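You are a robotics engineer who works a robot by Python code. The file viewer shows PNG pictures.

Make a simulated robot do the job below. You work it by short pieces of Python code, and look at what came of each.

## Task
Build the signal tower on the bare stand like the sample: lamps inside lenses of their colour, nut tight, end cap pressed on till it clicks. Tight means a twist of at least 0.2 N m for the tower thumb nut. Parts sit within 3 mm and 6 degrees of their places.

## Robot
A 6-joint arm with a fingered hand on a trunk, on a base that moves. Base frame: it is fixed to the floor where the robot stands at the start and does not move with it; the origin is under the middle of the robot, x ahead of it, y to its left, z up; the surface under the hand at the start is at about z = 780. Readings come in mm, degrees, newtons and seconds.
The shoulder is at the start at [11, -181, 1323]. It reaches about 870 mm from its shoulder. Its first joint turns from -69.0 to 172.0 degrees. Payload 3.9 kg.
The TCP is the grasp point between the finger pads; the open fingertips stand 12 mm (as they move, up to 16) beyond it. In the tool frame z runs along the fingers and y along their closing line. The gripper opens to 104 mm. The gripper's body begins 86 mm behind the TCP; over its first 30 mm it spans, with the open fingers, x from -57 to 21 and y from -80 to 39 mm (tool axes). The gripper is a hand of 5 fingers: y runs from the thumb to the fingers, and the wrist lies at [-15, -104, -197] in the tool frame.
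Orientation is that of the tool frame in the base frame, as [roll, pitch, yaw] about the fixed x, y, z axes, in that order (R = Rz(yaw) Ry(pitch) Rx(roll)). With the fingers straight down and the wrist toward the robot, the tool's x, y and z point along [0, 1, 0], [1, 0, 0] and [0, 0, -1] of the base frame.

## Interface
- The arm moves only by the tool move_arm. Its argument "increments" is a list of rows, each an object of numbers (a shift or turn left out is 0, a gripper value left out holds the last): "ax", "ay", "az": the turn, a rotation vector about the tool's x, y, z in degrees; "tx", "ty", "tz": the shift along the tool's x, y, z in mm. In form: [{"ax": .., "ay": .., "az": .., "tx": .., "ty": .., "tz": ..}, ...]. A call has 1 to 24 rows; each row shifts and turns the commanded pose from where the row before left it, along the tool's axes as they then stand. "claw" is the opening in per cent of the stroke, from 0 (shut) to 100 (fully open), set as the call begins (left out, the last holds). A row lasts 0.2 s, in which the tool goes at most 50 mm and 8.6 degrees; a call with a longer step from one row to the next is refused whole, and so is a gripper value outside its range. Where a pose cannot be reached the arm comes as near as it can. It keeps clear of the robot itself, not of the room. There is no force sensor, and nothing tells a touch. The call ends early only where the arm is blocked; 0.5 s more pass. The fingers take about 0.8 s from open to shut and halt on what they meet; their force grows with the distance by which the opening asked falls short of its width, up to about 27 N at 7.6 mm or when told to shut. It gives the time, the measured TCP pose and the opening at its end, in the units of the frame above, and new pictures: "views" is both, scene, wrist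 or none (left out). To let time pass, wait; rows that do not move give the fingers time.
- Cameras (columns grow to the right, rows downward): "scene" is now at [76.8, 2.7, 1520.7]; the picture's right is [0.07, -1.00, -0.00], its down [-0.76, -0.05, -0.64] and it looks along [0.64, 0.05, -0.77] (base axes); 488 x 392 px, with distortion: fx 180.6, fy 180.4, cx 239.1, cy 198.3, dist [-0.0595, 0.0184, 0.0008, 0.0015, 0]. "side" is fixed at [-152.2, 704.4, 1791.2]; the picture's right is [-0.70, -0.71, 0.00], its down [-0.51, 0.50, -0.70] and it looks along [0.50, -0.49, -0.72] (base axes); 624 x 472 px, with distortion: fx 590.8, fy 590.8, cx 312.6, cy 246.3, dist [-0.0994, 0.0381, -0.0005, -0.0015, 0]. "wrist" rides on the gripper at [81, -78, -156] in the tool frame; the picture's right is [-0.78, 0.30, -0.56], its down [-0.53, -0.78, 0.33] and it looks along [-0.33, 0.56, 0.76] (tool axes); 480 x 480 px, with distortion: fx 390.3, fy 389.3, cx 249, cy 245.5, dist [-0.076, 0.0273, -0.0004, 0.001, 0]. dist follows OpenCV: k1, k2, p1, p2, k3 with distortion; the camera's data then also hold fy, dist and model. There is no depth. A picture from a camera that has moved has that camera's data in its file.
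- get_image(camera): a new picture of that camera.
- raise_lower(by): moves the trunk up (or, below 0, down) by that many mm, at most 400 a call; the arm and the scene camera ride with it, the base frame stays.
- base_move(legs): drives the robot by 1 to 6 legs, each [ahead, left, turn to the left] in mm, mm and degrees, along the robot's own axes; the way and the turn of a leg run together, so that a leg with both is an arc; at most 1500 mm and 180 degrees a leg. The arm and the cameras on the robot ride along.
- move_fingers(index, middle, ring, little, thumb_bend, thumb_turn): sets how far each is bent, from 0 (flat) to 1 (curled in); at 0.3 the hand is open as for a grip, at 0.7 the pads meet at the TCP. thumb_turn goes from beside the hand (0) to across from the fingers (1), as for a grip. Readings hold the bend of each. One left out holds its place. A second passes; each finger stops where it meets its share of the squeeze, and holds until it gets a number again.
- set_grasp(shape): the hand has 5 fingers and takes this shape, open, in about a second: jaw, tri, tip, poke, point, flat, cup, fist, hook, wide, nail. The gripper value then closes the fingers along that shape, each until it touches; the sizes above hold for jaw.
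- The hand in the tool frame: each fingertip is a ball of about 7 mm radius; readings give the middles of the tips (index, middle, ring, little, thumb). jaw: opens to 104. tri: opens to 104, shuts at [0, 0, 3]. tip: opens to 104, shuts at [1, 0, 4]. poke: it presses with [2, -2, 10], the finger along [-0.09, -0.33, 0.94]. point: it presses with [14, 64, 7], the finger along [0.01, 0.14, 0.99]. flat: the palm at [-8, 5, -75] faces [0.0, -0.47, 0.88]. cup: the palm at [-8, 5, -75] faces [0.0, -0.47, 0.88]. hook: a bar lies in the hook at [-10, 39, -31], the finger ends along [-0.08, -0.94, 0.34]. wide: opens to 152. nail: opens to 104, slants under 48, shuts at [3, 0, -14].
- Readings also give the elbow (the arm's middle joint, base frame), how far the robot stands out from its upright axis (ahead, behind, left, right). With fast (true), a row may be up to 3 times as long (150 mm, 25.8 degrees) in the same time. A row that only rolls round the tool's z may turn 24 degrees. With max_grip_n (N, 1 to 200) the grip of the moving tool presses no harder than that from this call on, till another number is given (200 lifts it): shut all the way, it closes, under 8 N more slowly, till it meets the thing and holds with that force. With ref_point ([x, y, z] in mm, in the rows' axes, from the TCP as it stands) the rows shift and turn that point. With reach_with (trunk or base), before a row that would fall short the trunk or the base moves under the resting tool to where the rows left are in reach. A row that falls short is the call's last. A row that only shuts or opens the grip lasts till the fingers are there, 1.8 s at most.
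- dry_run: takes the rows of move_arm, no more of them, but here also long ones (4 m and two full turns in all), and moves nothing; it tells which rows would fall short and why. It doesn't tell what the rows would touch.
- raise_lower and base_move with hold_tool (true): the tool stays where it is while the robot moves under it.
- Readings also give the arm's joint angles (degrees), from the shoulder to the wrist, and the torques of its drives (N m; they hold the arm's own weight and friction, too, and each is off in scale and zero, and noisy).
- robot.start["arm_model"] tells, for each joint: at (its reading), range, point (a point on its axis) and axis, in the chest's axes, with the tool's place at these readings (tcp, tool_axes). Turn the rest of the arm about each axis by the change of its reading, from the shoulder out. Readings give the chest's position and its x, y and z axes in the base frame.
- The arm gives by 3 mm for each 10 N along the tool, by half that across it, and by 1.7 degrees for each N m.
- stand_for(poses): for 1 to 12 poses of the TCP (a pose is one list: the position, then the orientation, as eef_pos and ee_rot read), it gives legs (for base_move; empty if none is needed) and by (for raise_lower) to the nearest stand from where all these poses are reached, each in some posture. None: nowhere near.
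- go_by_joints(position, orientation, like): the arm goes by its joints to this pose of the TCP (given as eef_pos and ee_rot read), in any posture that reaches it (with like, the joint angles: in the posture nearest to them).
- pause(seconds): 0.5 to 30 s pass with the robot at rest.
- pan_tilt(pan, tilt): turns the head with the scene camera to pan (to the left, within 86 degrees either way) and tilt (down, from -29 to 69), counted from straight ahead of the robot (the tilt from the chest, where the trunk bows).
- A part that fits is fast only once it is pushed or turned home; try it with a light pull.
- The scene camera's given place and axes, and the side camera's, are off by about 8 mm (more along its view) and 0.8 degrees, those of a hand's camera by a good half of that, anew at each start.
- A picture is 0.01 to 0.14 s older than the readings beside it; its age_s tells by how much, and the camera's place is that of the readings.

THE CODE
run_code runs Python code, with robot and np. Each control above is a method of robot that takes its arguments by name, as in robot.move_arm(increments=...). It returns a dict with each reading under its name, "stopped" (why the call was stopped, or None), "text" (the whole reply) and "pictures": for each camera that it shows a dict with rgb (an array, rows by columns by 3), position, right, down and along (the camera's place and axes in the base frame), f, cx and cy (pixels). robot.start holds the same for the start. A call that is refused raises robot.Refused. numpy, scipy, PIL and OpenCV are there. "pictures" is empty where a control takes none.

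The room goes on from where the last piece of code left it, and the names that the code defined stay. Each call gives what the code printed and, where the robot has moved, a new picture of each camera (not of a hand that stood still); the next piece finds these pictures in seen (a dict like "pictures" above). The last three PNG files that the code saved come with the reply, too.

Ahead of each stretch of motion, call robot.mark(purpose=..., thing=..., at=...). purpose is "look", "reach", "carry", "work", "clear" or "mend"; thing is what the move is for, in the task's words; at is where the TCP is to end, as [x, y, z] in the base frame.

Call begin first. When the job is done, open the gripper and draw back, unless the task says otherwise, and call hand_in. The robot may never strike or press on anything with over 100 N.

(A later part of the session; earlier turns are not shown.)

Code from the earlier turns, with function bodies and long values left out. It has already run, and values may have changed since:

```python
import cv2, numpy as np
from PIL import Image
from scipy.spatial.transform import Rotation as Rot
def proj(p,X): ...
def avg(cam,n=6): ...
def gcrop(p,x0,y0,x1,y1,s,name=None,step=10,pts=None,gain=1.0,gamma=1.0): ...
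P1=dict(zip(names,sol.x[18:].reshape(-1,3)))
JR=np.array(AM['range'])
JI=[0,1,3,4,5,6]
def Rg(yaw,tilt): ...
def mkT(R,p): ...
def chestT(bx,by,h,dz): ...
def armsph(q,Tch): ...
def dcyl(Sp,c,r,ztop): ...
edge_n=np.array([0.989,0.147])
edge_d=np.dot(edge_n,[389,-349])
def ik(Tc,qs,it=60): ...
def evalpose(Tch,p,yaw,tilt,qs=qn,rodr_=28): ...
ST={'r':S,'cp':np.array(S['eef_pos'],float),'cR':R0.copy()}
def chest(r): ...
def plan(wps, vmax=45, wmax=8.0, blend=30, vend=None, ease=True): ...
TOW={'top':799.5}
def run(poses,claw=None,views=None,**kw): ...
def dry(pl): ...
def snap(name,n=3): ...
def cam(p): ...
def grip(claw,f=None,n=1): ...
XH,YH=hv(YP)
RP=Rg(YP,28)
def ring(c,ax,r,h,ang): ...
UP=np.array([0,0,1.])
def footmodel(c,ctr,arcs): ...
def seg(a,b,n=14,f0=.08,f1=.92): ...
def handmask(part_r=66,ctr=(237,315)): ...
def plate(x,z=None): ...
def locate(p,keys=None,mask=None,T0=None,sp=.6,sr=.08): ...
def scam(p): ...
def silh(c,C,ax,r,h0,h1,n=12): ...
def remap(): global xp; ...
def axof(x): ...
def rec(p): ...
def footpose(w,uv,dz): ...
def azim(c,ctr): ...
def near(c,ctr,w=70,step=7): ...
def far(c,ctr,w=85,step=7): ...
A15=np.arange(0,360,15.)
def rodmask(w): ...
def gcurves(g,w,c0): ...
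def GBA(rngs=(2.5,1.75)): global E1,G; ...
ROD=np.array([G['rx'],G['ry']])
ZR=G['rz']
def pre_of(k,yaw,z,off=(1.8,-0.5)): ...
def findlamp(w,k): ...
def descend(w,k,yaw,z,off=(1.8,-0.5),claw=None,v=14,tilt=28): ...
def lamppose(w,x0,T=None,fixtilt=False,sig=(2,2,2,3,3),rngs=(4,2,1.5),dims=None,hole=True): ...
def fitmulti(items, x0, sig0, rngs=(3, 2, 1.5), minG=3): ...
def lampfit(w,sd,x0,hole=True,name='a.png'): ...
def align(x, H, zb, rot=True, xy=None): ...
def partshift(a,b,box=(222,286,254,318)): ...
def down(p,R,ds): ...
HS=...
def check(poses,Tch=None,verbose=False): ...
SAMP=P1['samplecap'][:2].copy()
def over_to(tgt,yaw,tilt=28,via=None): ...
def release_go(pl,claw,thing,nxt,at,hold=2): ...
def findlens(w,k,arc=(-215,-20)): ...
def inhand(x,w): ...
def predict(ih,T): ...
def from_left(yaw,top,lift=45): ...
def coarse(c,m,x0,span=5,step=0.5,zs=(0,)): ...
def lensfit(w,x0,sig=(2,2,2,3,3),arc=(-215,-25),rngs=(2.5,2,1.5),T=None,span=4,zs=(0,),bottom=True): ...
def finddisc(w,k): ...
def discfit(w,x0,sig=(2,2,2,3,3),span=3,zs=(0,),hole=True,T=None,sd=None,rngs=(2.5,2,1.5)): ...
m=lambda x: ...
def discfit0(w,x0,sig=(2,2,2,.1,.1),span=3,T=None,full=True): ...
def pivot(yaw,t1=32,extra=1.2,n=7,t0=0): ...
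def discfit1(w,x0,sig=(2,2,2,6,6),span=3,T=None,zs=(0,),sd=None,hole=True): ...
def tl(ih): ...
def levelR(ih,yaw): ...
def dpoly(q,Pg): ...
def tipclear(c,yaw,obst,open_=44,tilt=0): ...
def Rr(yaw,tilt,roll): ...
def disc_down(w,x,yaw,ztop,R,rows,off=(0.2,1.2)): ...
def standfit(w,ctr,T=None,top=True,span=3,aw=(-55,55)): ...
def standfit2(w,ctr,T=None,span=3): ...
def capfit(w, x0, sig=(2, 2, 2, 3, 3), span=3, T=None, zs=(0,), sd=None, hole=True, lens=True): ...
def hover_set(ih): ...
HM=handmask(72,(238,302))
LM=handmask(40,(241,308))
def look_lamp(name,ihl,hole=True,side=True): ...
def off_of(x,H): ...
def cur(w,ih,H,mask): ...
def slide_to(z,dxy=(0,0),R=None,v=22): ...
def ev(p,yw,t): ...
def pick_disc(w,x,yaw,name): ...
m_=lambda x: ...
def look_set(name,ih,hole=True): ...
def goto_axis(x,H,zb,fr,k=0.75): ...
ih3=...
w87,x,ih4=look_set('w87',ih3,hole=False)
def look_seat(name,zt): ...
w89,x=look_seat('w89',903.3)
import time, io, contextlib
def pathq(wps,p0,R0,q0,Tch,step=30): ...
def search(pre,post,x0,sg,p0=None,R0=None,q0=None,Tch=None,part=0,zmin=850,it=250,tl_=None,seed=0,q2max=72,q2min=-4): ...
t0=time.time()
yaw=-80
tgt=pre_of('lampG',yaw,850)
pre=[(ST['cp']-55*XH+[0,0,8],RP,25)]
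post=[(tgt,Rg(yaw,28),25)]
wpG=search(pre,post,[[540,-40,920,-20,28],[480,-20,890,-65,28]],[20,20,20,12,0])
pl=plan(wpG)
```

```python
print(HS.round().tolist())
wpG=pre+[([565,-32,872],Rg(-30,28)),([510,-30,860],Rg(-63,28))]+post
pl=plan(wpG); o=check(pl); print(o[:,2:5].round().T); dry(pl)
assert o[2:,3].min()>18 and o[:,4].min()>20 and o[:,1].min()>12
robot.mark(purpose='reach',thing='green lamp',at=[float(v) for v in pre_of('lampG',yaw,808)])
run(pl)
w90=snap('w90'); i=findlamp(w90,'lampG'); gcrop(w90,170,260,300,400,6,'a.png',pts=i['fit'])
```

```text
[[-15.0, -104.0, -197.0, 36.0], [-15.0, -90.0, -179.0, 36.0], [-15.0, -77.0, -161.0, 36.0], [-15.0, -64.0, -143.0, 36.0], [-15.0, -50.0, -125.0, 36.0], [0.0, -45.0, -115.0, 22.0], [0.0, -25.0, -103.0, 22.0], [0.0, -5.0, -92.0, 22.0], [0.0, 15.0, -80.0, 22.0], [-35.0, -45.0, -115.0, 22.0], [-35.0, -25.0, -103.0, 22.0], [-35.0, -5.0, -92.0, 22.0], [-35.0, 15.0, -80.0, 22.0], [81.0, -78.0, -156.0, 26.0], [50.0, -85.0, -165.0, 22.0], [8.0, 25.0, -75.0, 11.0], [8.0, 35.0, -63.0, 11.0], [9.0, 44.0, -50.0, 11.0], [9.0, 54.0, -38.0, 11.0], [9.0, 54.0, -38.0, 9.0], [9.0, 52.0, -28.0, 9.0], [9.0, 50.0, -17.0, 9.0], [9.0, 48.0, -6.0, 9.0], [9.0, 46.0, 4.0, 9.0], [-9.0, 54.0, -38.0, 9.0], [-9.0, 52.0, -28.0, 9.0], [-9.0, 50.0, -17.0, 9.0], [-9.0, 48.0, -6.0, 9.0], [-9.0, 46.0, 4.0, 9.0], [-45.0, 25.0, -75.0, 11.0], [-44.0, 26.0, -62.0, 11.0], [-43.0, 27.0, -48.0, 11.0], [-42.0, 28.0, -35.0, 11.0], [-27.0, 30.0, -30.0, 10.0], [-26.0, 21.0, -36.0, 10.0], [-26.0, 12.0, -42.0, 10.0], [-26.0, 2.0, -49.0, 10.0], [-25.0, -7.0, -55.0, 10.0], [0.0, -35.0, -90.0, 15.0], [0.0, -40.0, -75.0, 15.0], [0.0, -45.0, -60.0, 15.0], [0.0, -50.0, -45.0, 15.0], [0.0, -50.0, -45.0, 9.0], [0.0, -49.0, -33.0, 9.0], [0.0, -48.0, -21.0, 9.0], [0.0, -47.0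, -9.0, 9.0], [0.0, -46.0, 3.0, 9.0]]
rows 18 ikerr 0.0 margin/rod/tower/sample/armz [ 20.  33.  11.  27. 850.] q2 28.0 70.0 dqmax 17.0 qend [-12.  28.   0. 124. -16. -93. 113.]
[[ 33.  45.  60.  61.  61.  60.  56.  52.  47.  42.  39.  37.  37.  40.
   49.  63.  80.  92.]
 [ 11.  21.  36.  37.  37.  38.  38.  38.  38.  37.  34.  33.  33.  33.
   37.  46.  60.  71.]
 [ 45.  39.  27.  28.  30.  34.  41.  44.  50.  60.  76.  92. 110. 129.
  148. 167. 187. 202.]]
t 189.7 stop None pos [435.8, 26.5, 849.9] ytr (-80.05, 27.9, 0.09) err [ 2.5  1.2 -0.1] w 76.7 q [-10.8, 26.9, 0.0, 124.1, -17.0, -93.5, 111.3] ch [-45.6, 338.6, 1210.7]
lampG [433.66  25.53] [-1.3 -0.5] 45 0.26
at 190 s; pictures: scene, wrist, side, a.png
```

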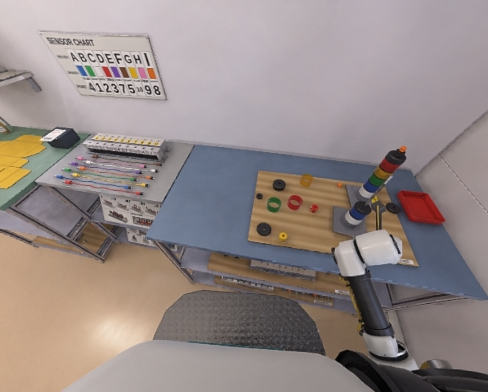

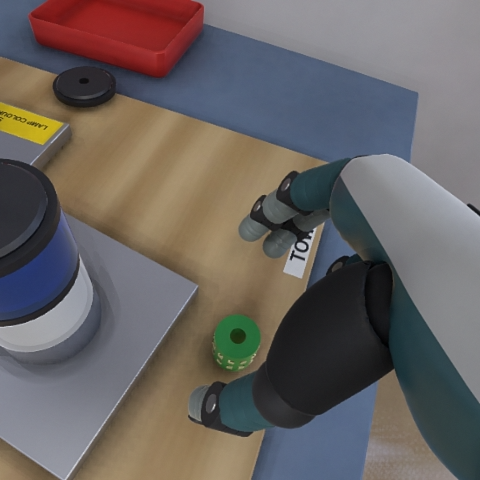

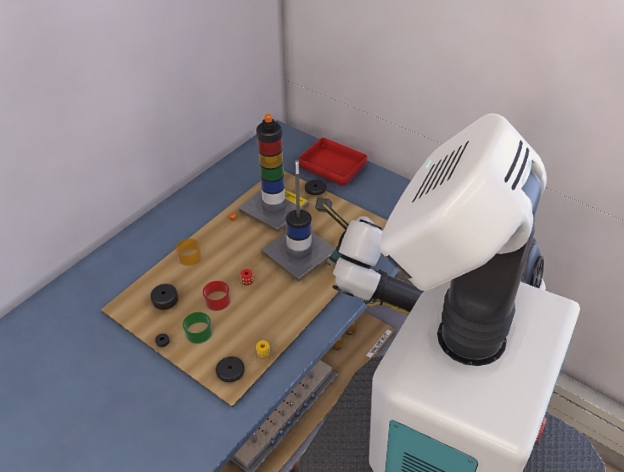

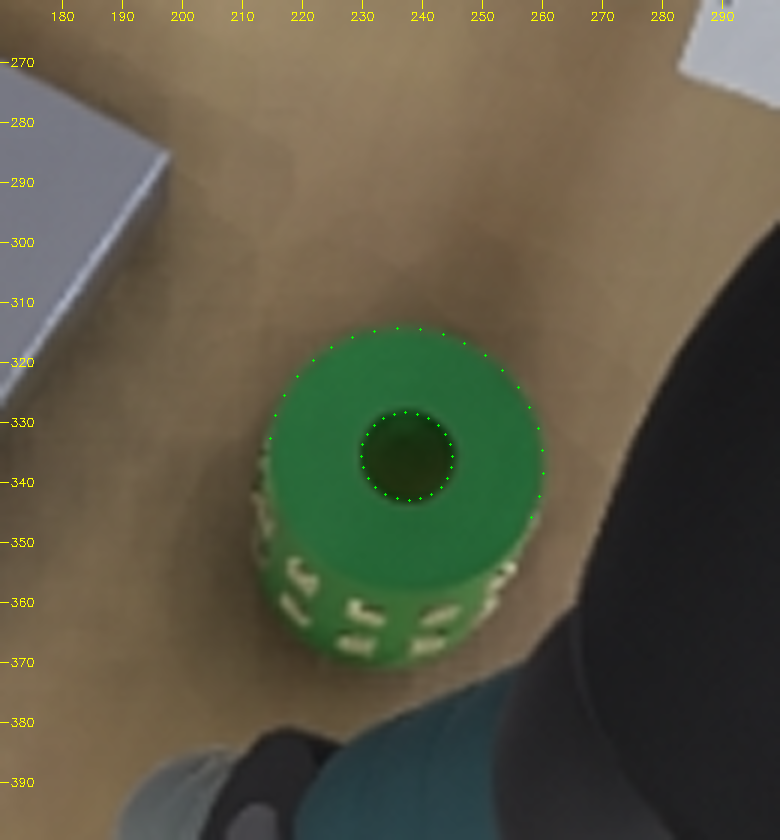

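```python
descend(w90,'lampG',yaw,808,claw=42)
grip(0,5,n=2)
w91=snap('w91'); x=lamppose(w91,np.r_[P1['lampG'],0,0]); gcrop(w91,180,250,300,380,6,'a.png',pts=w91['fi']['fit'])
ihl=inhand(x,w91); top=np.r_[ROD,ZR+4.5+25]-RP@ihl[0]-[0.6,0.0,0]; print(top,tl(ihl))
pre=[(ST['cp']+[0,0,42],Rg(yaw,28),25)]; post=[(top+[3,-6,12],RP,35),(top,RP,15)]
wp=search(pre,post,[[520,-30,880,-55,28],[570,-30,950,0,28],[555,10,1070,25,28]],[20,20,25,12,0],part=45,zmin=860,it=300)
pl=plan(wp); check(pl,verbose=True); dry(pl)
```

```text
t 190.9 stop None pos [431.2, 24.5, 808.3] ytr (-80.05, 27.9, 0.09) err [1.2 0.9 0.5] w 43.7 q [-13.5, 24.0, 0.0, 118.6, -20.1, -85.9, 113.4] ch [-45.7, 338.7, 1210.7]
t 192.7 stop None pos [431.1, 24.5, 808.7] ytr (-80.05, 27.9, 0.09) err [1.1 0.9 0.9] w 18.0 q [-13.5, 24.1, 0.0, 118.7, -20.1, -85.9, 113.4] ch [-45.8, 338.7, 1210.7]
[0.63, 0.64, 0.97, 0.97, 0.61, 1.0] [[9.3, 15.1, 4.6], [-7.8, 14.5, 3.7], [-24.9, -6.6, -57.6], [-36.1, -8.6, -64.0], [0.2, -21.4, 3.0]]
lamp [4.3501e+02 2.7030e+01 8.1283e+02 2.5000e-01 2.4000e-01 4.4900e+00
 1.2950e+01] rel [3.65 2.1  3.68] 99 0.06 [0.06 0.22 0.48 0.6  0.63]
[ 537.27704151   64.54589487 1080.63325187] (array([ 5.22, -1.43, -1.4 ]), array([28.28, -0.07]))
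cost 1067 pen 9.5 [[535.0, -12.0, 860.0, -48.0, 28.0], [580.0, 0.0, 906.0, -13.0, 28.0], [574.0, -23.0, 1071.0, 18.0, 28.0]]
[430.  24. 824.] (-80.0, 28.0, -0.0) [-13.  26.   0. 121. -18. -88. 114.] [  0.  23.  94.  74. 205. 845.]
[438.  21. 846.] (-77.56, 28.0, -0.0) [-13.  31.   0. 123. -13. -90. 114.] [  0.  21.  89.  68. 195. 859.]
[462.  13. 853.] (-70.31, 28.0, -0.0) [-14.  41.   0. 122.  -4. -84. 114.] [  0.  22.  72.  51. 167. 892.]
[487.   4. 855.] (-62.54, 28.0, 0.0) [-15.  49.   0. 119.   3. -75. 114.] [  0.  25.  55.  34. 138. 914.]
[513.  -4. 858.] (-54.77, 28.0, -0.0) [-15.  56.   0. 114.  10. -65. 110.] [  0.  30.  39.  21. 110. 918.]
[534. -10. 862.] (-47.0, 28.0, 0.0) [-14.  60.   0. 110.  17. -56. 103.] [  0.  34.  29.  16.  86. 926.]
[546.  -9. 872.] (-39.23, 28.0, 0.0) [-14.  64.   0. 108.  25. -49.  96.] [  0.  36.  27.  15.  69. 939.]
[556.  -6. 882.] (-31.46, 28.0, -0.0) [-12.  67.   0. 106.  34. -44.  85.] [  0.  38.  27.  14.  55. 957.]
[566.  -4. 892.] (-23.69, 28.0, 0.0) [ -8.  68.   0. 103.  46. -42.  70.] [  0.  41.  29.  15.  41. 982.]
[576.  -1. 904.] (-15.92, 28.0, 0.0) [ -2.  67.   0. 100.  59. -44.  52.] [   0.   44.   35.   18.   29. 1013.]
[579.  -4. 932.] (-8.15, 28.0, 0.0) [  3.  71.   0.  97.  73. -47.  38.] [   0.   47.   50.   35.   24. 1044.]
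[578.  -9. 973.] (-0.39, 28.0, 0.0) [ 10.  74.   0.  93.  86. -54.  24.] [   0.   51.   62.   73.   23. 1067.]
[ 576.  -15. 1014.] (7.38, 28.0, 0.0) [ 22.  71.   0.  87.  91. -67.  13.] [   0.   48.   74.  115.   23. 1064.]
[ 574.  -19. 1055.] (15.15, 28.0, 0.0) [ 36.  66.   0.  81.  90. -83.   5.] [   0.   32.   84.  155.   31. 1056.]
[ 564.    2. 1078.] (21.71, 28.0, 0.0) [ 41.  64.   0.  81.  90. -90.   3.] [   0.   25.   69.  169.   42. 1056.]
[ 551.   33. 1086.] (26.21, 28.0, 0.0) [ 41.  64.   0.  87.  93. -92.   5.] [   0.   23.   49.  169.   59. 1055.]
[ 541.   57. 1089.] (29.5, 28.0, 0.0) [ 40.  63.   0.  90.  94. -92.   6.] [   0.   23.   43.  170.   69. 1052.]
[ 537.   65. 1081.] (30.0, 28.0, 0.0) [ 38.  64.   0.  92.  95. -90.   7.] [   0.   25.   38.  162.   70. 1050.]
rows 18 ikerr 0.0 margin/rod/tower/sample/armz [ 21.  27.  14.  23. 845.] q2 24.0 74.0 dqmax 18.0 qend [ 38.  64.   0.  92.  95. -90.   7.]
at 193 s; pictures: scene, wrist, side, a.png
```

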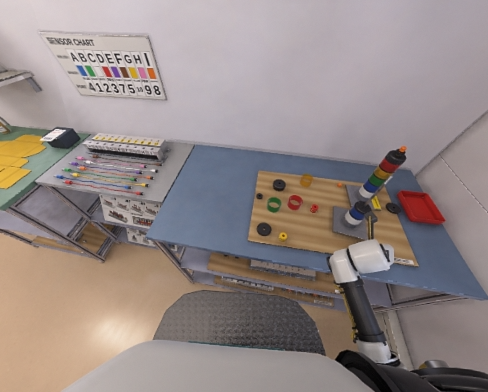

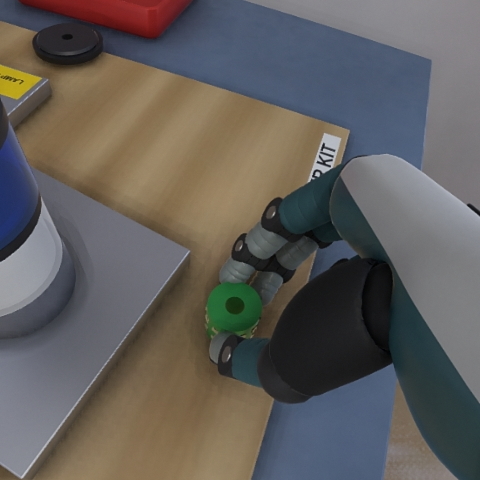

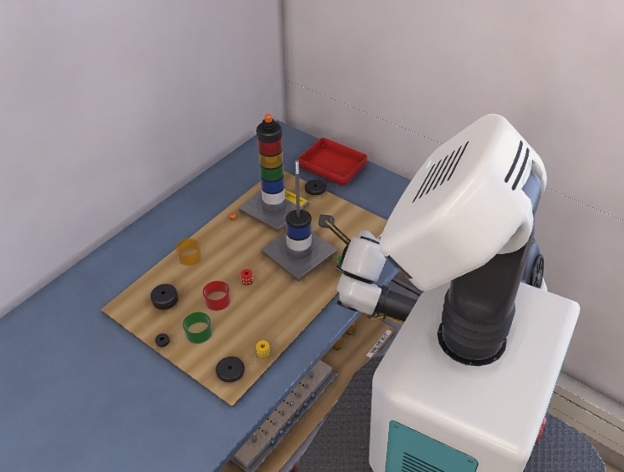

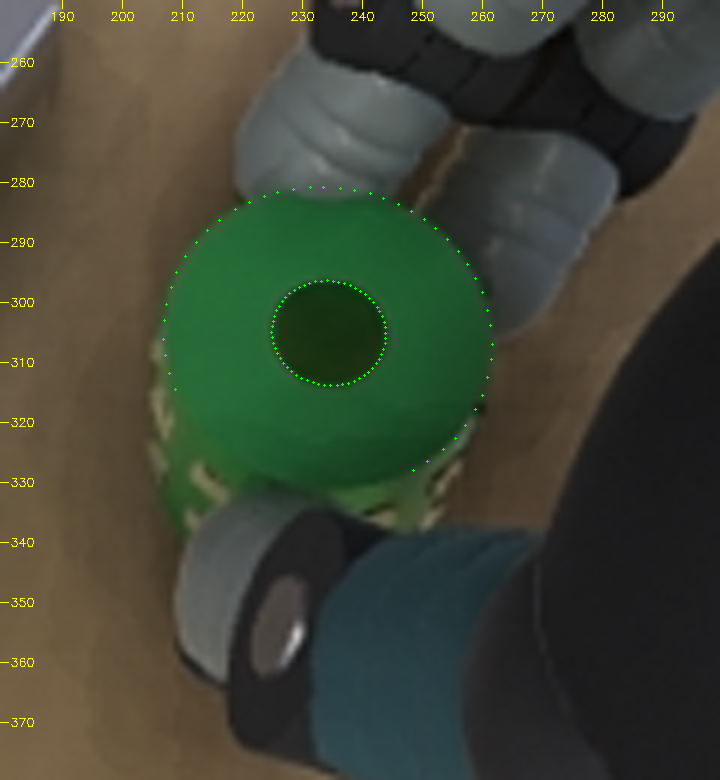

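```python
robot.mark(purpose='carry',thing='green lamp',at=[float(top[0]),float(top[1]),924.5])
run(pl)
w92,x,ihl=look_lamp('w92',ihl); print(tl(ihl))
```

```text
t 197.4 stop None pos [537.5, 63.7, 1081.3] ytr (29.65, 27.9, -0.09) err [ 0.2 -0.8  0.7] w 18.1 q [37.0, 64.8, 0.0, 93.9, 95.7, -89.2, 7.9] ch [-43.9, 338.5, 1210.5]
locate [-1.22  0.89  0.51 -0.03  0.04 -0.04] n 263 med 0.08 sd [0.27 0.19 0.19] -> [ 537.97   63.56 1080.89]
bias [ 537.3   64.5 1080.6] [ 0.69 -0.99  0.26] rot [-0.08  0.06 -0.25] [10.99, 12.31, 0.26, 2.38, -0.15, 0.53, 0.01]
lamp [ 5.3521e+02  6.5840e+01  1.0828e+03 -1.4800e+00 -4.2000e-01 -1.0200e+00] rel [-2.76  2.29  1.91] 133 0.3 [0.12 0.09 0.3  0.29 0.38 0.26] bottom-rod [ 1.19 -1.23  2.99] tilt xh,y (np.float64(0.37), np.float64(-1.49))
(array([ 3.86, -1.27, -0.11]), array([28.32, -1.58]))
at 197 s; pictures: scene, wrist, side, a.png
```

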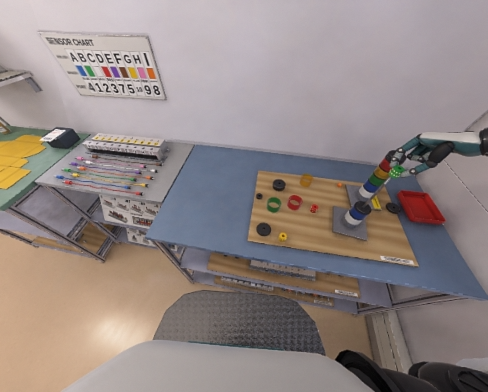

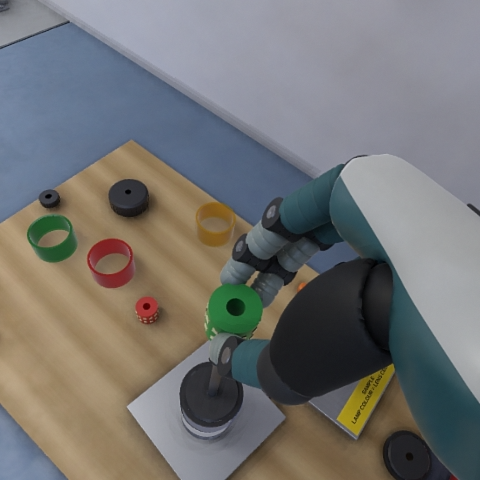

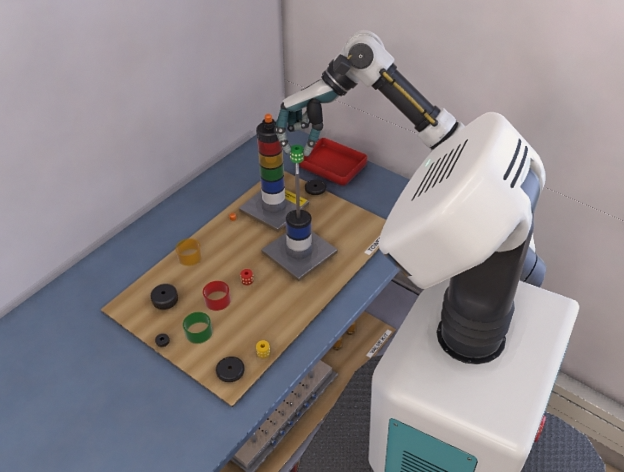

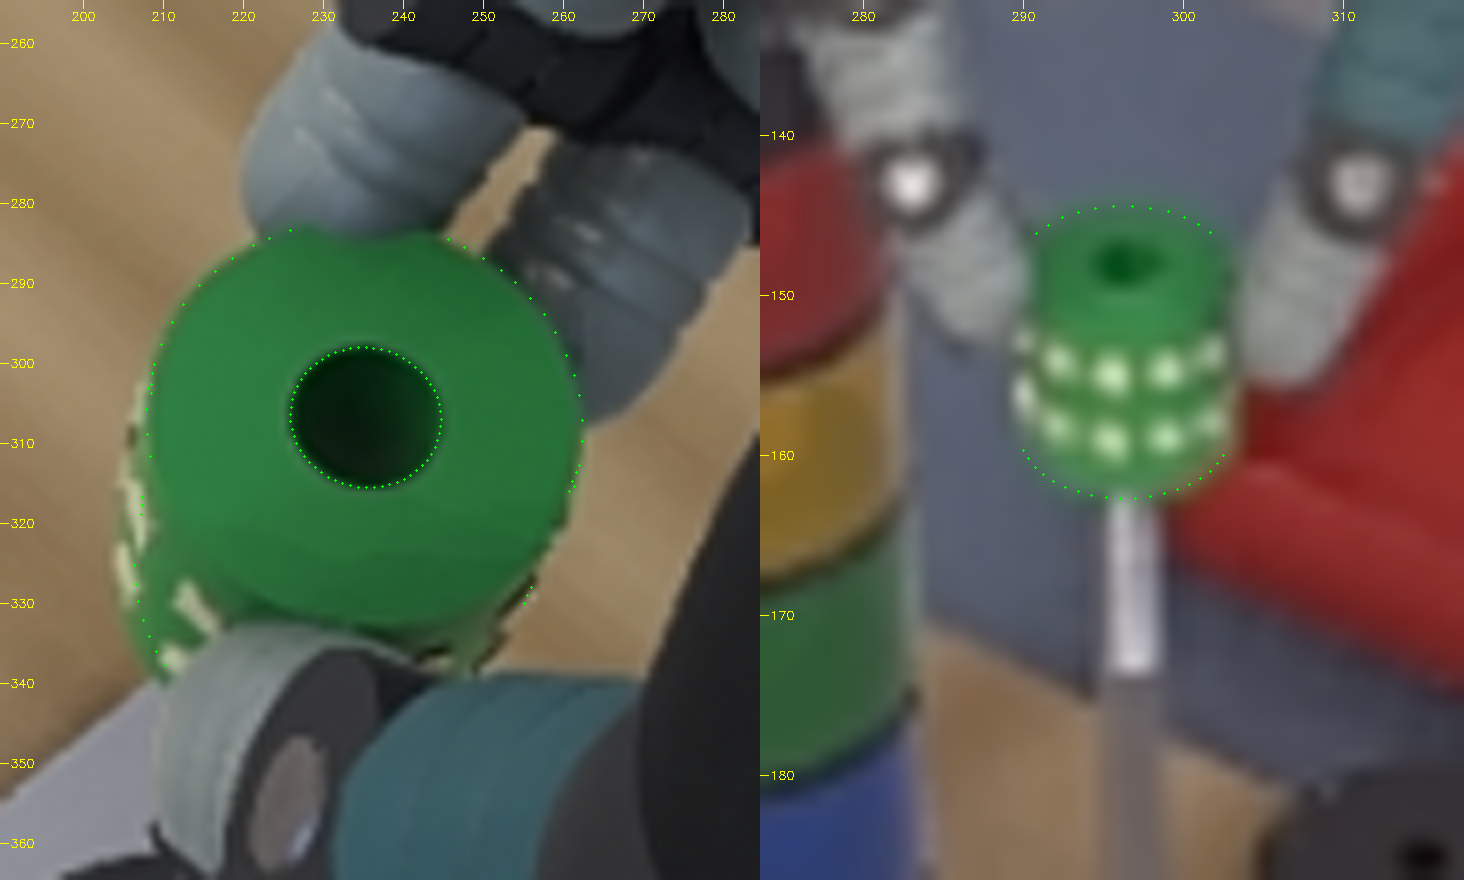

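```python
sd=avg('side',6)
for t in (-2,-4):
    x0=x.copy(); x0[3:5]=(t*XH[:2]-0.5*YH[:2]); xx=lampfit(w92,sd,x0)
```

```text
lamp [ 5.35230e+02  6.58600e+01  1.08273e+03 -1.49000e+00 -5.40000e-01
 -1.08000e+00] rel [-2.74  2.3   1.84] 133 0.3 [0.12 0.08 0.29 0.3  0.38 0.25] bottom-rod [ 1.22 -1.16  2.92] tilt xh,y (np.float64(0.28), np.float64(-1.57))
lamp [ 5.35000e+02  6.56600e+01  1.08341e+03  7.00000e-01 -2.01000e+00
 -9.30000e-01] rel [-2.98  2.1   2.52] 131 0.27 [0.11 0.08 0.28 0.26 0.32 0.25] bottom-rod [ 0.03 -0.72  3.61] tilt xh,y (np.float64(-2.09), np.float64(-0.4))
at 197 s; pictures: a.png
```

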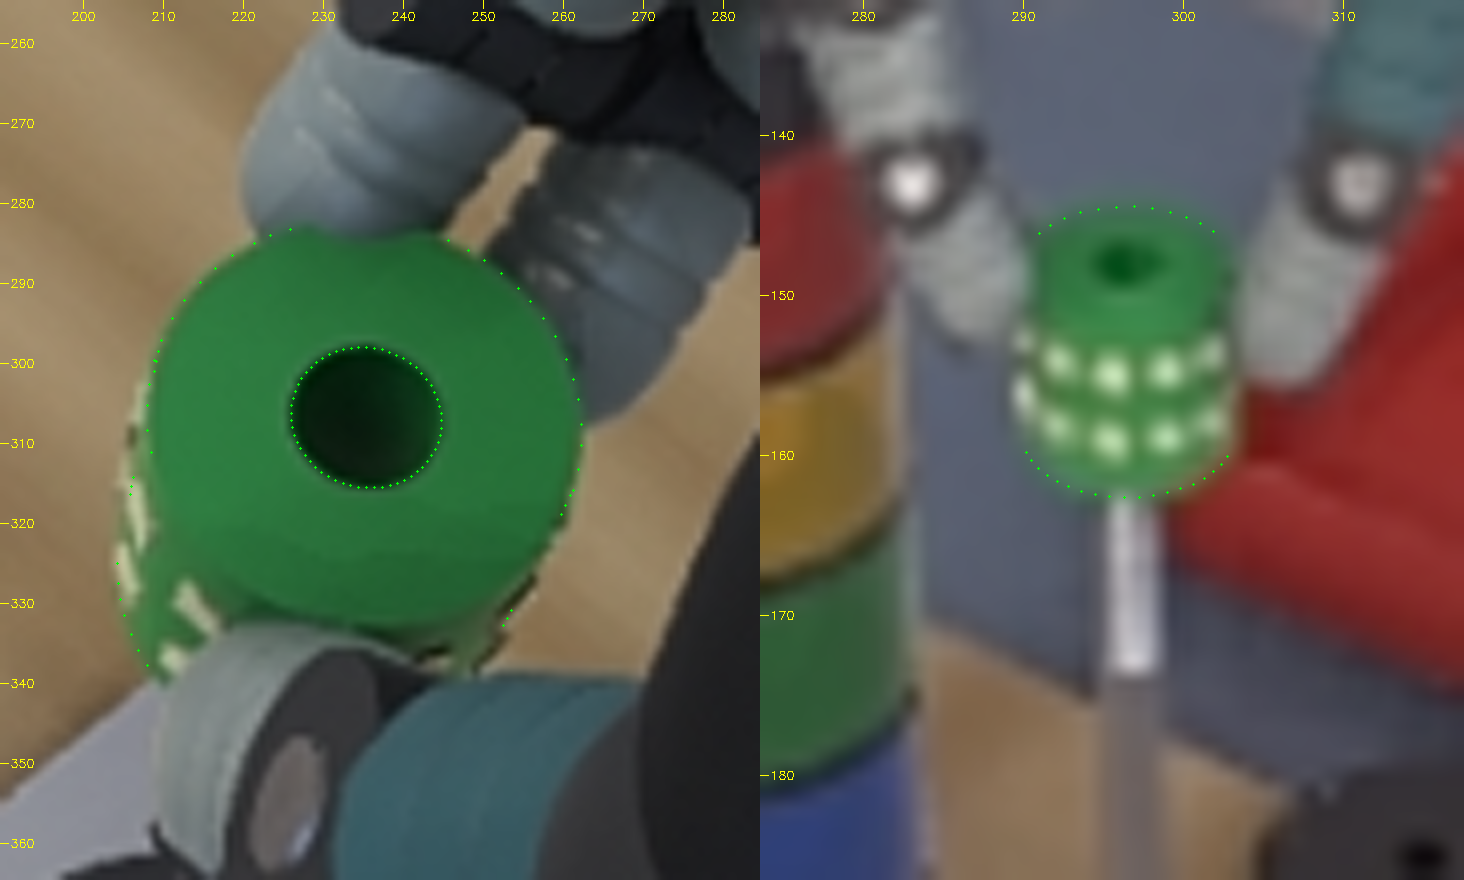

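```python
x=xx; ihl=inhand(x,w92); BOX=(204,288,228,328)
p,R=align(x,25,ZR+1.8); run([(p,R)])
w93=snap('w93'); partshift(w92,w93,box=BOX); x=cur(w93,ihl,25,LM)
if np.linalg.norm(off_of(x,25))<1.3:
    goto_axis(x,25,ZR-5,[.85,.65,.38,0],k=.7)
    w94=snap('w94'); s=partshift(w92,w94,box=BOX); x=cur(w94,ihl,25,LM)
    if np.linalg.norm(s)<2:
        goto_axis(x,25,1027.5,[.85,.55,.2,0],k=.7); w95=snap('w95'); s=partshift(w92,w95,box=BOX); x=cur(w95,ihl,25,LM)
        gcrop(w95,190,255,285,355,9,'a.png',pts=proj(cam(dict(w95,T=w95['TL'])),ring(np.r_[ROD,ZR],UP,3,0,A15)))
```

```text
t 197.8 stop None pos [536.2, 65.8, 1080.2] ytr (29.62, 26.1, -0.45) err [-0.8 -0.2  1.3] w 18.1 q [36.7, 64.6, 0.0, 95.6, 93.9, -89.5, 8.5] ch [-43.9, 338.6, 1210.5]
shift px [ 0.02 -0.01] 0.992
locate [-0.81  1.08  0.28  0.04  0.06 -0.05] n 270 med 0.07 sd [0.26 0.19 0.19] -> [ 537.43   65.38 1079.59]
bias [ 537.    66.  1078.9] [ 0.45 -0.67  0.68] rot [ 0.2   0.18 -0.25] [10.2, 12.33, -0.22, 2.82, -0.23, 0.57, 0.01]
bottom-rod [-0.29  0.42] zb 1057.0
t 199.0 stop None pos [537.7, 64.9, 1072.4] ytr (29.81, 26.1, -0.63) err [ 0.5 -0.9  0.7] w 17.8 q [35.6, 64.5, 0.0, 95.4, 93.7, -88.6, 7.8] ch [-43.9, 338.6, 1210.5]
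shift px [0.57 1.1 ] 0.946
locate [-1.07  0.11  0.72  0.01  0.02 -0.01] n 266 med 0.08 sd [0.24 0.17 0.18] -> [ 538.41   64.88 1071.41]
bias [ 537.2   65.8 1071.7] [ 1.23 -0.87 -0.31] rot [ 0.11  0.25 -0.25] [9.92, 12.78, -0.18, 2.69, -0.26, 0.77, 0.06]
bottom-rod [ 0.66 -0.11] zb 1048.8
t 200.3 stop None pos [537.6, 63.6, 1050.7] ytr (29.72, 26.1, -0.45) err [ 0.9 -2.2  0.3] w 17.8 q [32.1, 65.0, 0.0, 95.6, 94.0, -85.4, 6.2] ch [-44.0, 338.6, 1210.5]
shift px [0.64 1.32] 0.924
locate [ 0.06  0.77  0.11 -0.    0.05 -0.02] n 264 med 0.06 sd [0.21 0.15 0.17] -> [ 538.66   64.77 1050.87]
bias [ 536.7   65.8 1050.4] [ 1.95 -1.06  0.48] rot [ 0.14  0.18 -0.26] [10.13, 13.39, -0.03, 2.39, -0.21, 0.65, -0.06]
bottom-rod [ 0.94 -0.22] zb 1028.3
at 200 s; pictures: scene, wrist, side, a.png
```

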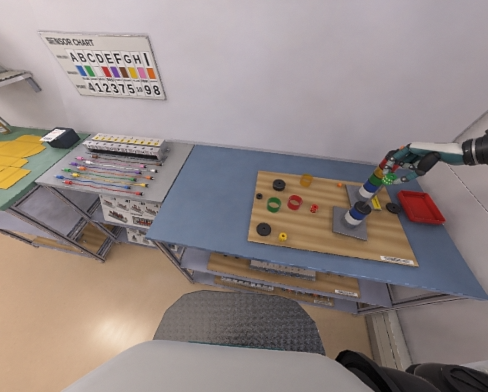

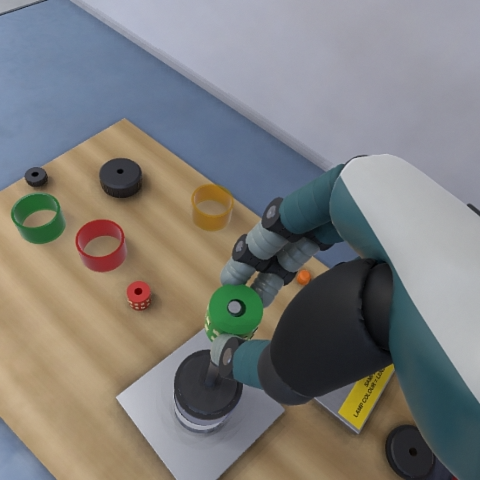

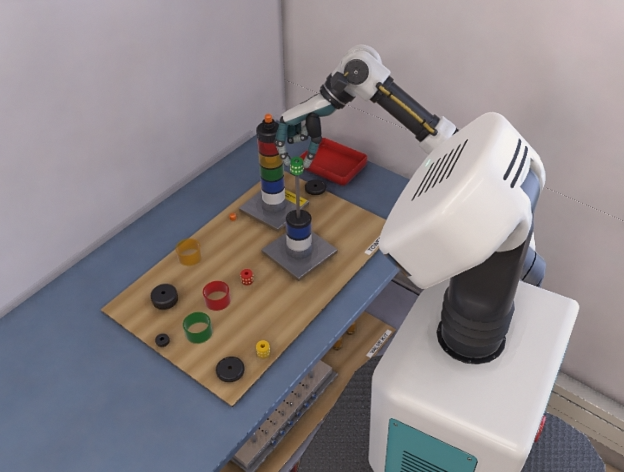

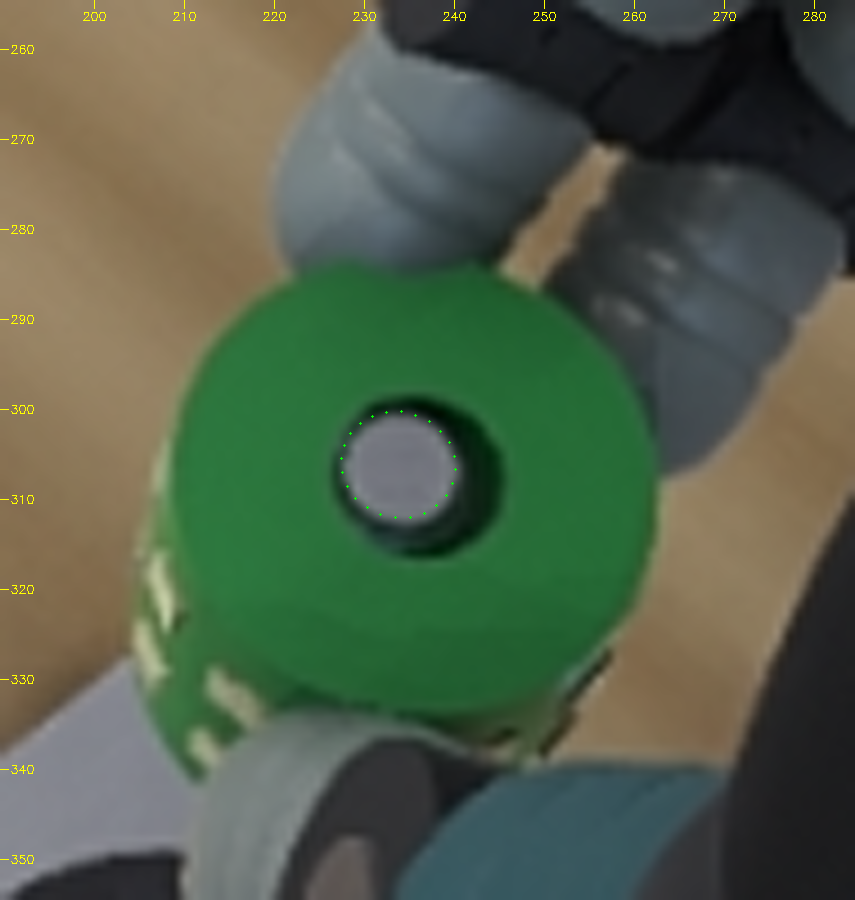

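```python
p=ST['cp']+0.95*XH; run(down(p,R,[0.7,2,3.5,5,7]))
w96=snap('w96'); s=partshift(w92,w96,box=BOX); x=cur(w96,ihl,25,LM)
gcrop(w96,190,255,285,355,9,'a.png',pts=proj(cam(dict(w96,T=w96['TL'])),ring(np.r_[ROD,ZR],UP,3,0,A15)))
```

```text
t 201.8 stop None pos [537.9, 65.1, 1044.7] ytr (29.72, 26.1, -0.45) err [ 1.7 -1.6  1.3] w 17.8 q [30.8, 65.2, 0.0, 95.9, 94.1, -84.2, 5.9] ch [-44.0, 338.6, 1210.5]
shift px [0.   0.61] 0.947
locate [-0.46  0.52  0.94  0.    0.03 -0.01] n 265 med 0.07 sd [0.2  0.15 0.17] -> [ 538.04   65.48 1044.18]
bias [ 536.2   66.7 1043.4] [ 1.81 -1.18  0.8 ] rot [ 0.16  0.18 -0.26] [9.8, 13.74, -0.45, 2.8, -0.21, 0.74, -0.01]
bottom-rod [0.33 0.51] zb 1021.6
at 202 s; pictures: scene, wrist, side, a.png
```

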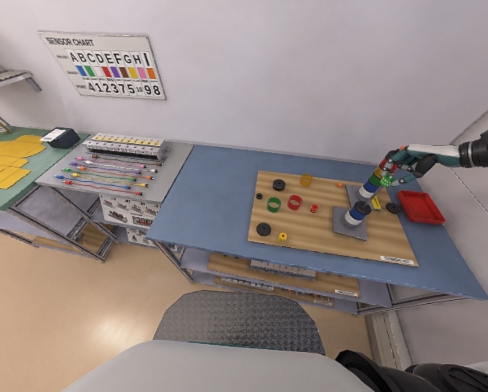

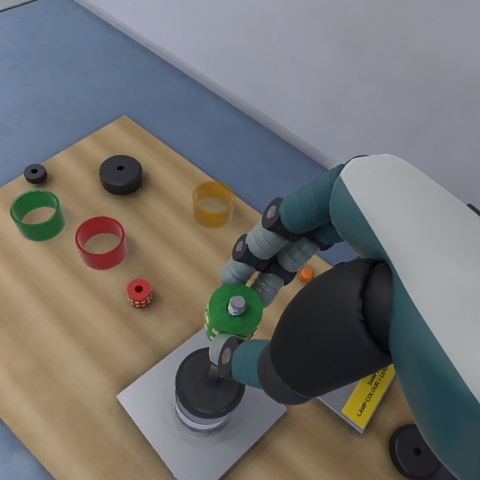

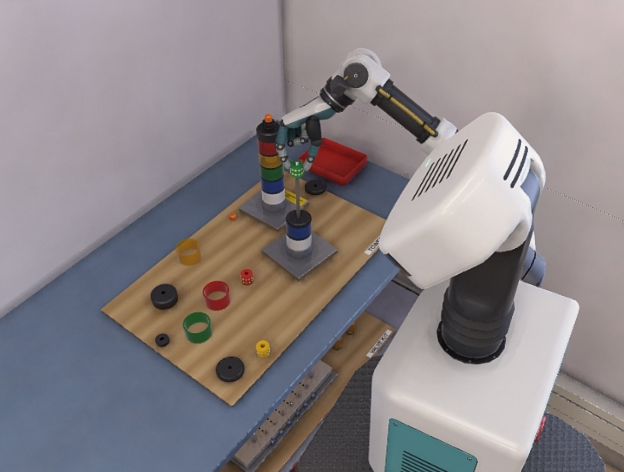

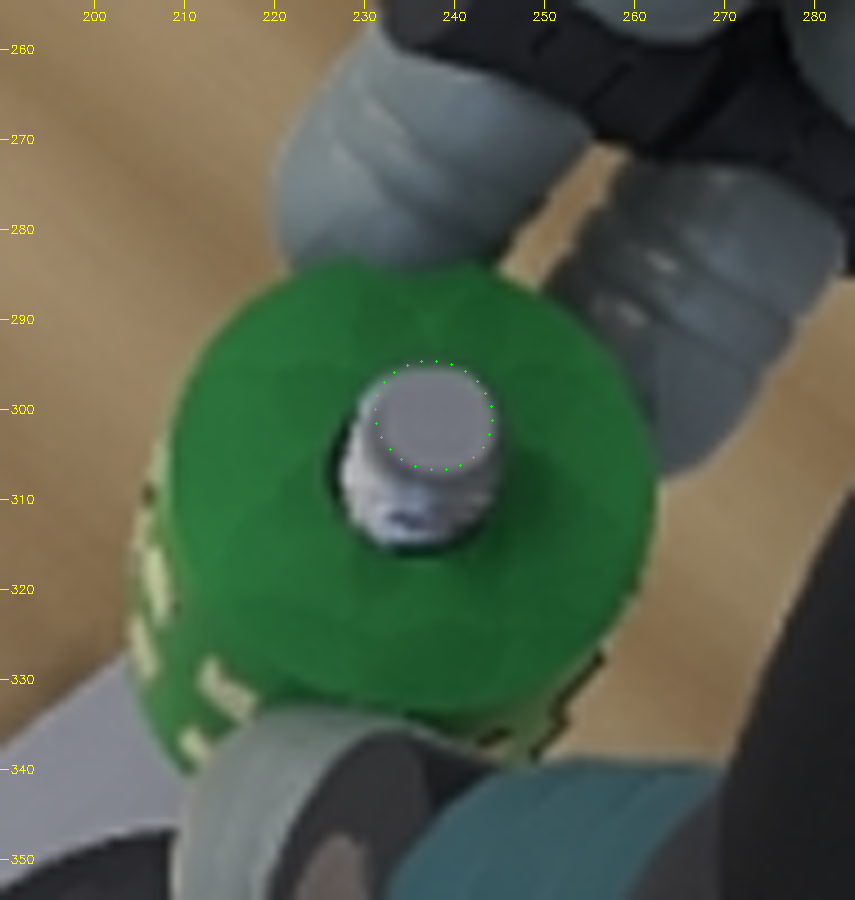

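```python
slide_to(925.3,(0.0,-0.3))
w97=snap('w97'); x=cur(w97,ihl,25,LM)
if abs(x[2]-25-903.3)<2.5:
    robot.mark(purpose='clear',thing='green lamp',at=[float(v) for v in ST['cp']]); grip(63)
    w98=snap('w98'); sd=avg('side',6); u=proj(scam(sd),np.r_[ROD,905])[0].astype(int)
    Image.fromarray(np.hstack([gcrop(w98,180,255,300,375,6,gamma=.7),gcrop(sd,u[0]-22,u[1]-20,u[0]+23,u[1]+25,16,gamma=.7)])).save('a.png')
TOW['top']=928.3; Tch=chest(ST['r']); print(P1['d3'])
for yw in range(-60,46,15): print(yw,ev(np.r_[P1['d3'][:2],800],yw,0),tipclear(P1['d3'],yw,[],open_=41))
for yw in range(0,91,15): print(yw,'lensG0',ev(np.r_[P1['lensG'][:2],829],yw,0),'28',ev(np.r_[P1['lensG'][:2],811],yw,28))
```

```text
rows 8 ikerr 0.0 margin/rod/tower/sample/armz [ 33.  14.  15.  55. 995.] q2 59.0 65.0 dqmax 3.0 qend [ 19.  59.   0.  92.  90. -74.  -5.]
t 203.8 stop None pos [537.8, 66.4, 926.1] ytr (29.81, 26.1, -0.63) err [1.6 0.  0.8] w 17.8 q [18.9, 59.3, 0.0, 92.3, 89.3, -74.5, -3.6] ch [-44.1, 338.6, 1210.5]
locate [-0.6   0.48  0.7  -0.13  0.03 -0.02] n 241 med 0.06 sd [0.1  0.07 0.13] -> [538.49  65.97 926.11]
bias [536.2  66.4 925.3] [ 2.25 -0.39  0.81] rot [ 0.13  0.19 -0.26] [10.15, 13.96, -0.01, 3.82, -0.19, 0.59, -0.01]
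bottom-rod [0.77 0.98] zb 903.5
t 205.3 stop None pos [537.9, 66.6, 926.4] ytr (29.72, 26.1, -0.45) err [1.7 0.2 1.1] w 67.1 q [19.0, 59.3, 0.0, 92.4, 89.2, -74.5, -3.6] ch [-44.1, 338.7, 1210.5]
[0.45, 0.45, 0.95, 0.97, 0.44, 0.99] [[8.7, 40.1, 4.4], [-9.6, 39.5, 4.8], [-25.7, -6.8, -55.0], [-35.5, -8.8, -61.9], [0.8, -41.0, 3.1]]
[ 670.64406187 -119.29453011  799.34646635]
-60 None [86, 92, 9]
-45 ([52.0, 31.0, 0.0, 28.0, -5.0, -52.0, 43.0], [8.0, -18.0, -34.0, 124.0]) [79, 89, 15]
-30 ([48.0, 34.0, 0.0, 35.0, 9.0, -50.0, 23.0], [15.0, 3.0, -7.0, 140.0]) [70, 84, 24]
-15 ([49.0, 36.0, 0.0, 34.0, 24.0, -49.0, 0.0], [14.0, 27.0, 23.0, 162.0]) [59, 76, 35]
0 None [48, 66, 46]
15 None [38, 56, 57]
30 None [28, 45, 67]
45 None [20, 34, 76]
0 lensG0 ([21.0, -24.0, 0.0, 94.0, -32.0, -76.0, 12.0], [-1.0, 211.0, 308.0, 70.0]) 28 ([14.0, -9.0, 0.0, 103.0, 5.0, -71.0, 23.0], [14.0, 130.0, 279.0, 33.0])
15 lensG0 ([21.0, -20.0, 0.0, 98.0, -19.0, -79.0, -3.0], [3.0, 183.0, 311.0, 63.0]) 28 ([18.0, -2.0, 0.0, 101.0, 21.0, -76.0, 11.0], [21.0, 95.0, 240.0, 35.0])
30 lensG0 ([22.0, -15.0, 0.0, 99.0, -5.0, -83.0, -16.0], [8.0, 156.0, 292.0, 58.0]) 28 ([23.0, 3.0, 0.0, 95.0, 34.0, -82.0, -1.0], [26.0, 69.0, 204.0, 46.0])
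45 lensG0 ([24.0, -10.0, 0.0, 99.0, 8.0, -88.0, -27.0], [13.0, 131.0, 264.0, 56.0]) 28 ([29.0, 5.0, 0.0, 86.0, 44.0, -88.0, -14.0], [27.0, 60.0, 176.0, 63.0])
60 lensG0 ([27.0, -6.0, 0.0, 96.0, 19.0, -93.0, -38.0], [17.0, 113.0, 239.0, 61.0]) 28 ([37.0, 5.0, 0.0, 75.0, 49.0, -95.0, -28.0], [20.0, 71.0, 160.0, 88.0])
75 lensG0 ([31.0, -3.0, 0.0, 92.0, 29.0, -98.0, -50.0], [17.0, 103.0, 218.0, 70.0]) 28 ([45.0, 4.0, 0.0, 60.0, 49.0, -102.0, -43.0], [13.0, 96.0, 159.0, 121.0])
90 lensG0 ([35.0, -1.0, 0.0, 85.0, 36.0, -103.0, -62.0], [12.0, 104.0, 204.0, 84.0]) 28 ([57.0, 2.0, 0.0, 38.0, 45.0, -105.0, -61.0], [10.0, 128.0, 172.0, 126.0])
at 205 s; pictures: scene, wrist, side, a.png
```

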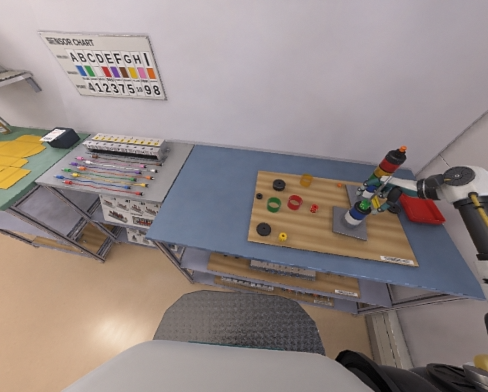

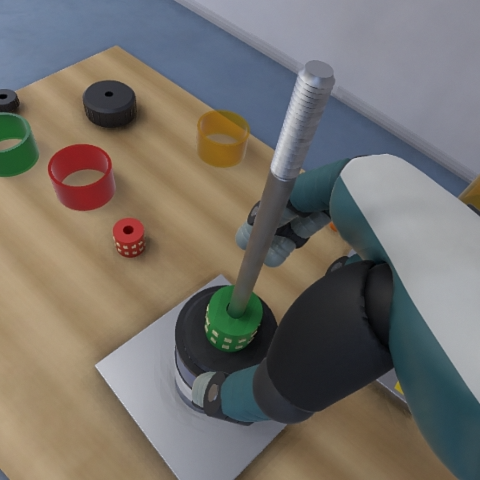

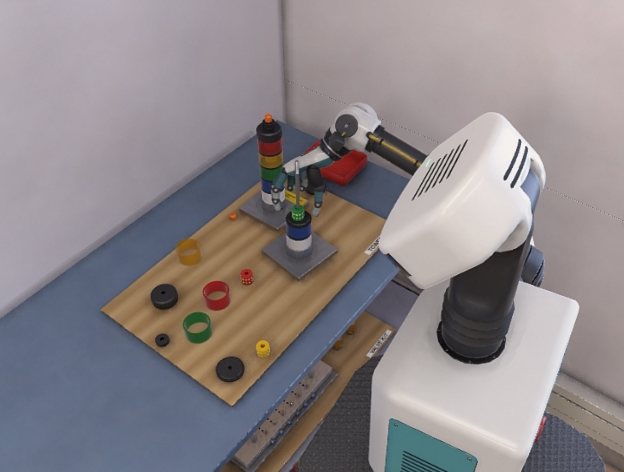

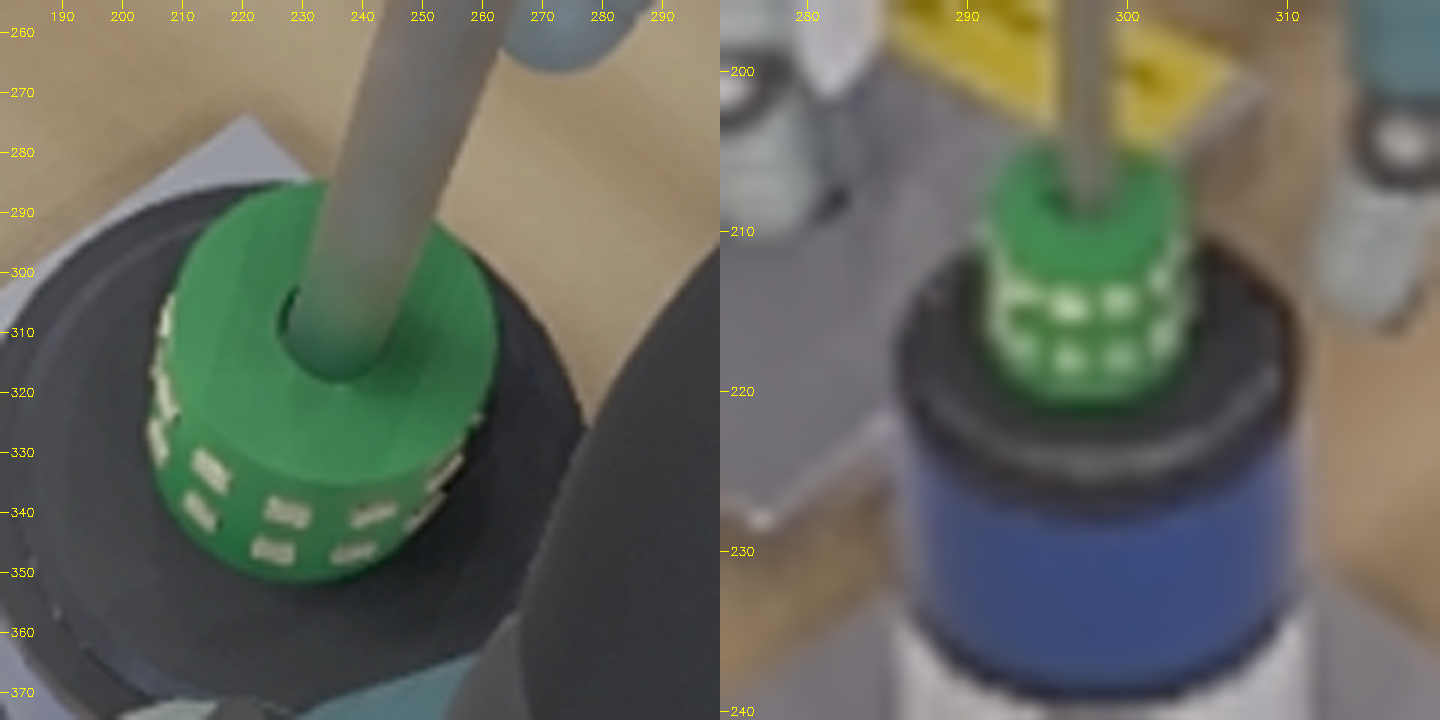

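```python
print(ST['r']['robot x, y, heading'],ST['r']['trunk travel left (down, up)'],edge_n,edge_d)
sd=avg('side',6); cs=scam(sd)
Image.fromarray(np.hstack([gcrop(w90,10,0,230,120,4),cv2.resize(gcrop(sd,290,130,380,202,7),(600,480))])).save('a.png')
def best(Tch,p,tilt,yaws):
    o=[]
    for yw in yaws:
        e=evalpose(Tch,np.array(p,float),yw,tilt,rodr_=28 if np.linalg.norm(np.array(p[:2])-ROD)>5 else 4)
        if e is not None and e[1]>=12 and e[0][1]>-5 and e[0][1]<72 and e[2]>12 and e[3]>15 and e[4]>10: o.append(yw)
    return o
bx,by,h=ST['r']['robot x, y, heading']
for (dl,dh,dz) in ((0,0,-110),(0,0,-160),(0,15,-110),(0,25,-110),(100,0,-110),(60,12,-110)):
    T_=chestT(bx-dl*np.sin(np.radians(h)),by+dl*np.cos(np.radians(h)),h+dh,dz); Y=range(-90,121,15); print('==',dl,dh,dz)
    for k,z,t in (('d3',800,0),('d4',800,0),('lampY',808,28),('lensY',829,0),('lensY',811,28),('lampR',808,28),('lensR',811,28),('top',808,28),('nut',800,0),('cap',798,0)):
        print('  ',k,t,best(T_,np.r_[P1[k][:2],z],t,Y))
    print('   rod28',best(T_,np.r_[ROD,960],28,Y),best(T_,np.r_[ROD,1105],28,Y),'rod0',best(T_,np.r_[ROD,1045],0,Y))
```

```text
[-29.5, 345.3, 14.9] [-315.0, 142.0] [0.989 0.147] 333.418
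== 0 0 -110
   d3 0 []
   d4 0 []
   lampY 28 [15, 30, 45, 60]
   lensY 0 [-15, 0, 15, 30]
   lensY 28 [-60, -45, -30, -15, 0]
   lampR 28 [-60, -45, -30, -15]
   lensR 28 [-15, 0, 60]
   top 28 [0, 15, 30]
   nut 0 []
   cap 0 []
   rod28 [-75, -60, -45, -30, 15, 30, 45] [30] rod0 [0, 15, 30, 45, 60]
== 0 0 -160
   d3 0 [-15]
   d4 0 []
   lampY 28 []
   lensY 0 [-30, -15, 0, 15, 30, 45]
   lensY 28 [-60, -45, -30, -15, 0, 15]
   lampR 28 []
   lensR 28 [60, 75]
   top 28 [0, 15, 30]
   nut 0 []
   cap 0 []
   rod28 [-45, 30, 45] [-30, 15] rod0 [15, 30, 45]
== 0 15 -110
   d3 0 [-15, 0]
   d4 0 [45, 60, 75, 90, 105]
   lampY 28 [-15, 15, 30, 45, 60, 75, 90]
   lensY 0 [-60, -45, -30, -15, 0, 15, 30, 45, 60]
   lensY 28 [-90, -75, -60, -45, -30, -15, 0, 15]
   lampR 28 [-90, -75, -60, -45, -30, -15]
   lensR 28 [-90, -75, -60, -45, -30, -15, 0, 60, 75]
   top 28 [-75, -60, -45, -30, -15, 0, 15, 30, 45]
   nut 0 [30, 45, 60, 75, 90, 105, 120]
   cap 0 [-30, -15]
   rod28 [] [] rod0 []
== 0 25 -110
   d3 0 []
   d4 0 [30, 45, 60, 75, 90, 105, 120]
   lampY 28 [15, 90, 105]
   lensY 0 [-75, -60, -45, -30, -15, 0, 15, 30, 45, 60, 75]
   lensY 28 [-90, -75, -60, -45, -30, -15, 0]
   lampR 28 [-75, -60, -45, -30]
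   lensR 28 [-75, -60, -45, -30, -15, 0, 75]
   top 28 [-90, -75, -60, -45, -30, -15, 0, 15, 30, 45, 60]
   nut 0 [-45, -30, -15, 0, 15, 30, 45, 60, 75, 90, 105, 120]
   cap 0 [-30]
   rod28 [] [] rod0 []
== 100 0 -110
   d3 0 []
   d4 0 [45, 60, 75]
   lampY 28 [-30, -15, 0, 15, 30, 45, 60]
   lensY 0 []
   lensY 28 [-60, -45, -30, -15]
   lampR 28 [-90, -75, -60, -45, -30, -15]
   lensR 28 [-75, -60, -45, -30, -15, 0]
   top 28 [-45, -30, -15, 0, 15]
   nut 0 [45, 60, 75, 90, 105]
   cap 0 []
   rod28 [-75, -60, 15, 30] [-60, 15] rod0 [-15, 0, 15, 30, 45]
== 60 12 -110
   d3 0 []
   d4 0 [30, 45, 60, 75, 90, 105]
   lampY 28 [-30, -15, 0, 15, 30, 45, 60, 75, 90]
   lensY 0 [-45, -30, -15, 0, 15, 30, 45]
   lensY 28 [-90, -75, -60, -45, -30, -15, 0]
   lampR 28 [-90, -75, -60, -45, -30, -15]
   lensR 28 [-90, -75, -60, -45, -30, -15, 0, 60, 75]
   top 28 [-90, -75, -60, -45, -30, -15, 0, 15, 30, 45]
   nut 0 [15, 30, 45, 60, 75, 90, 105]
   cap 0 []
   rod28 [] [] rod0 []
at 205 s; pictures: a.png
```

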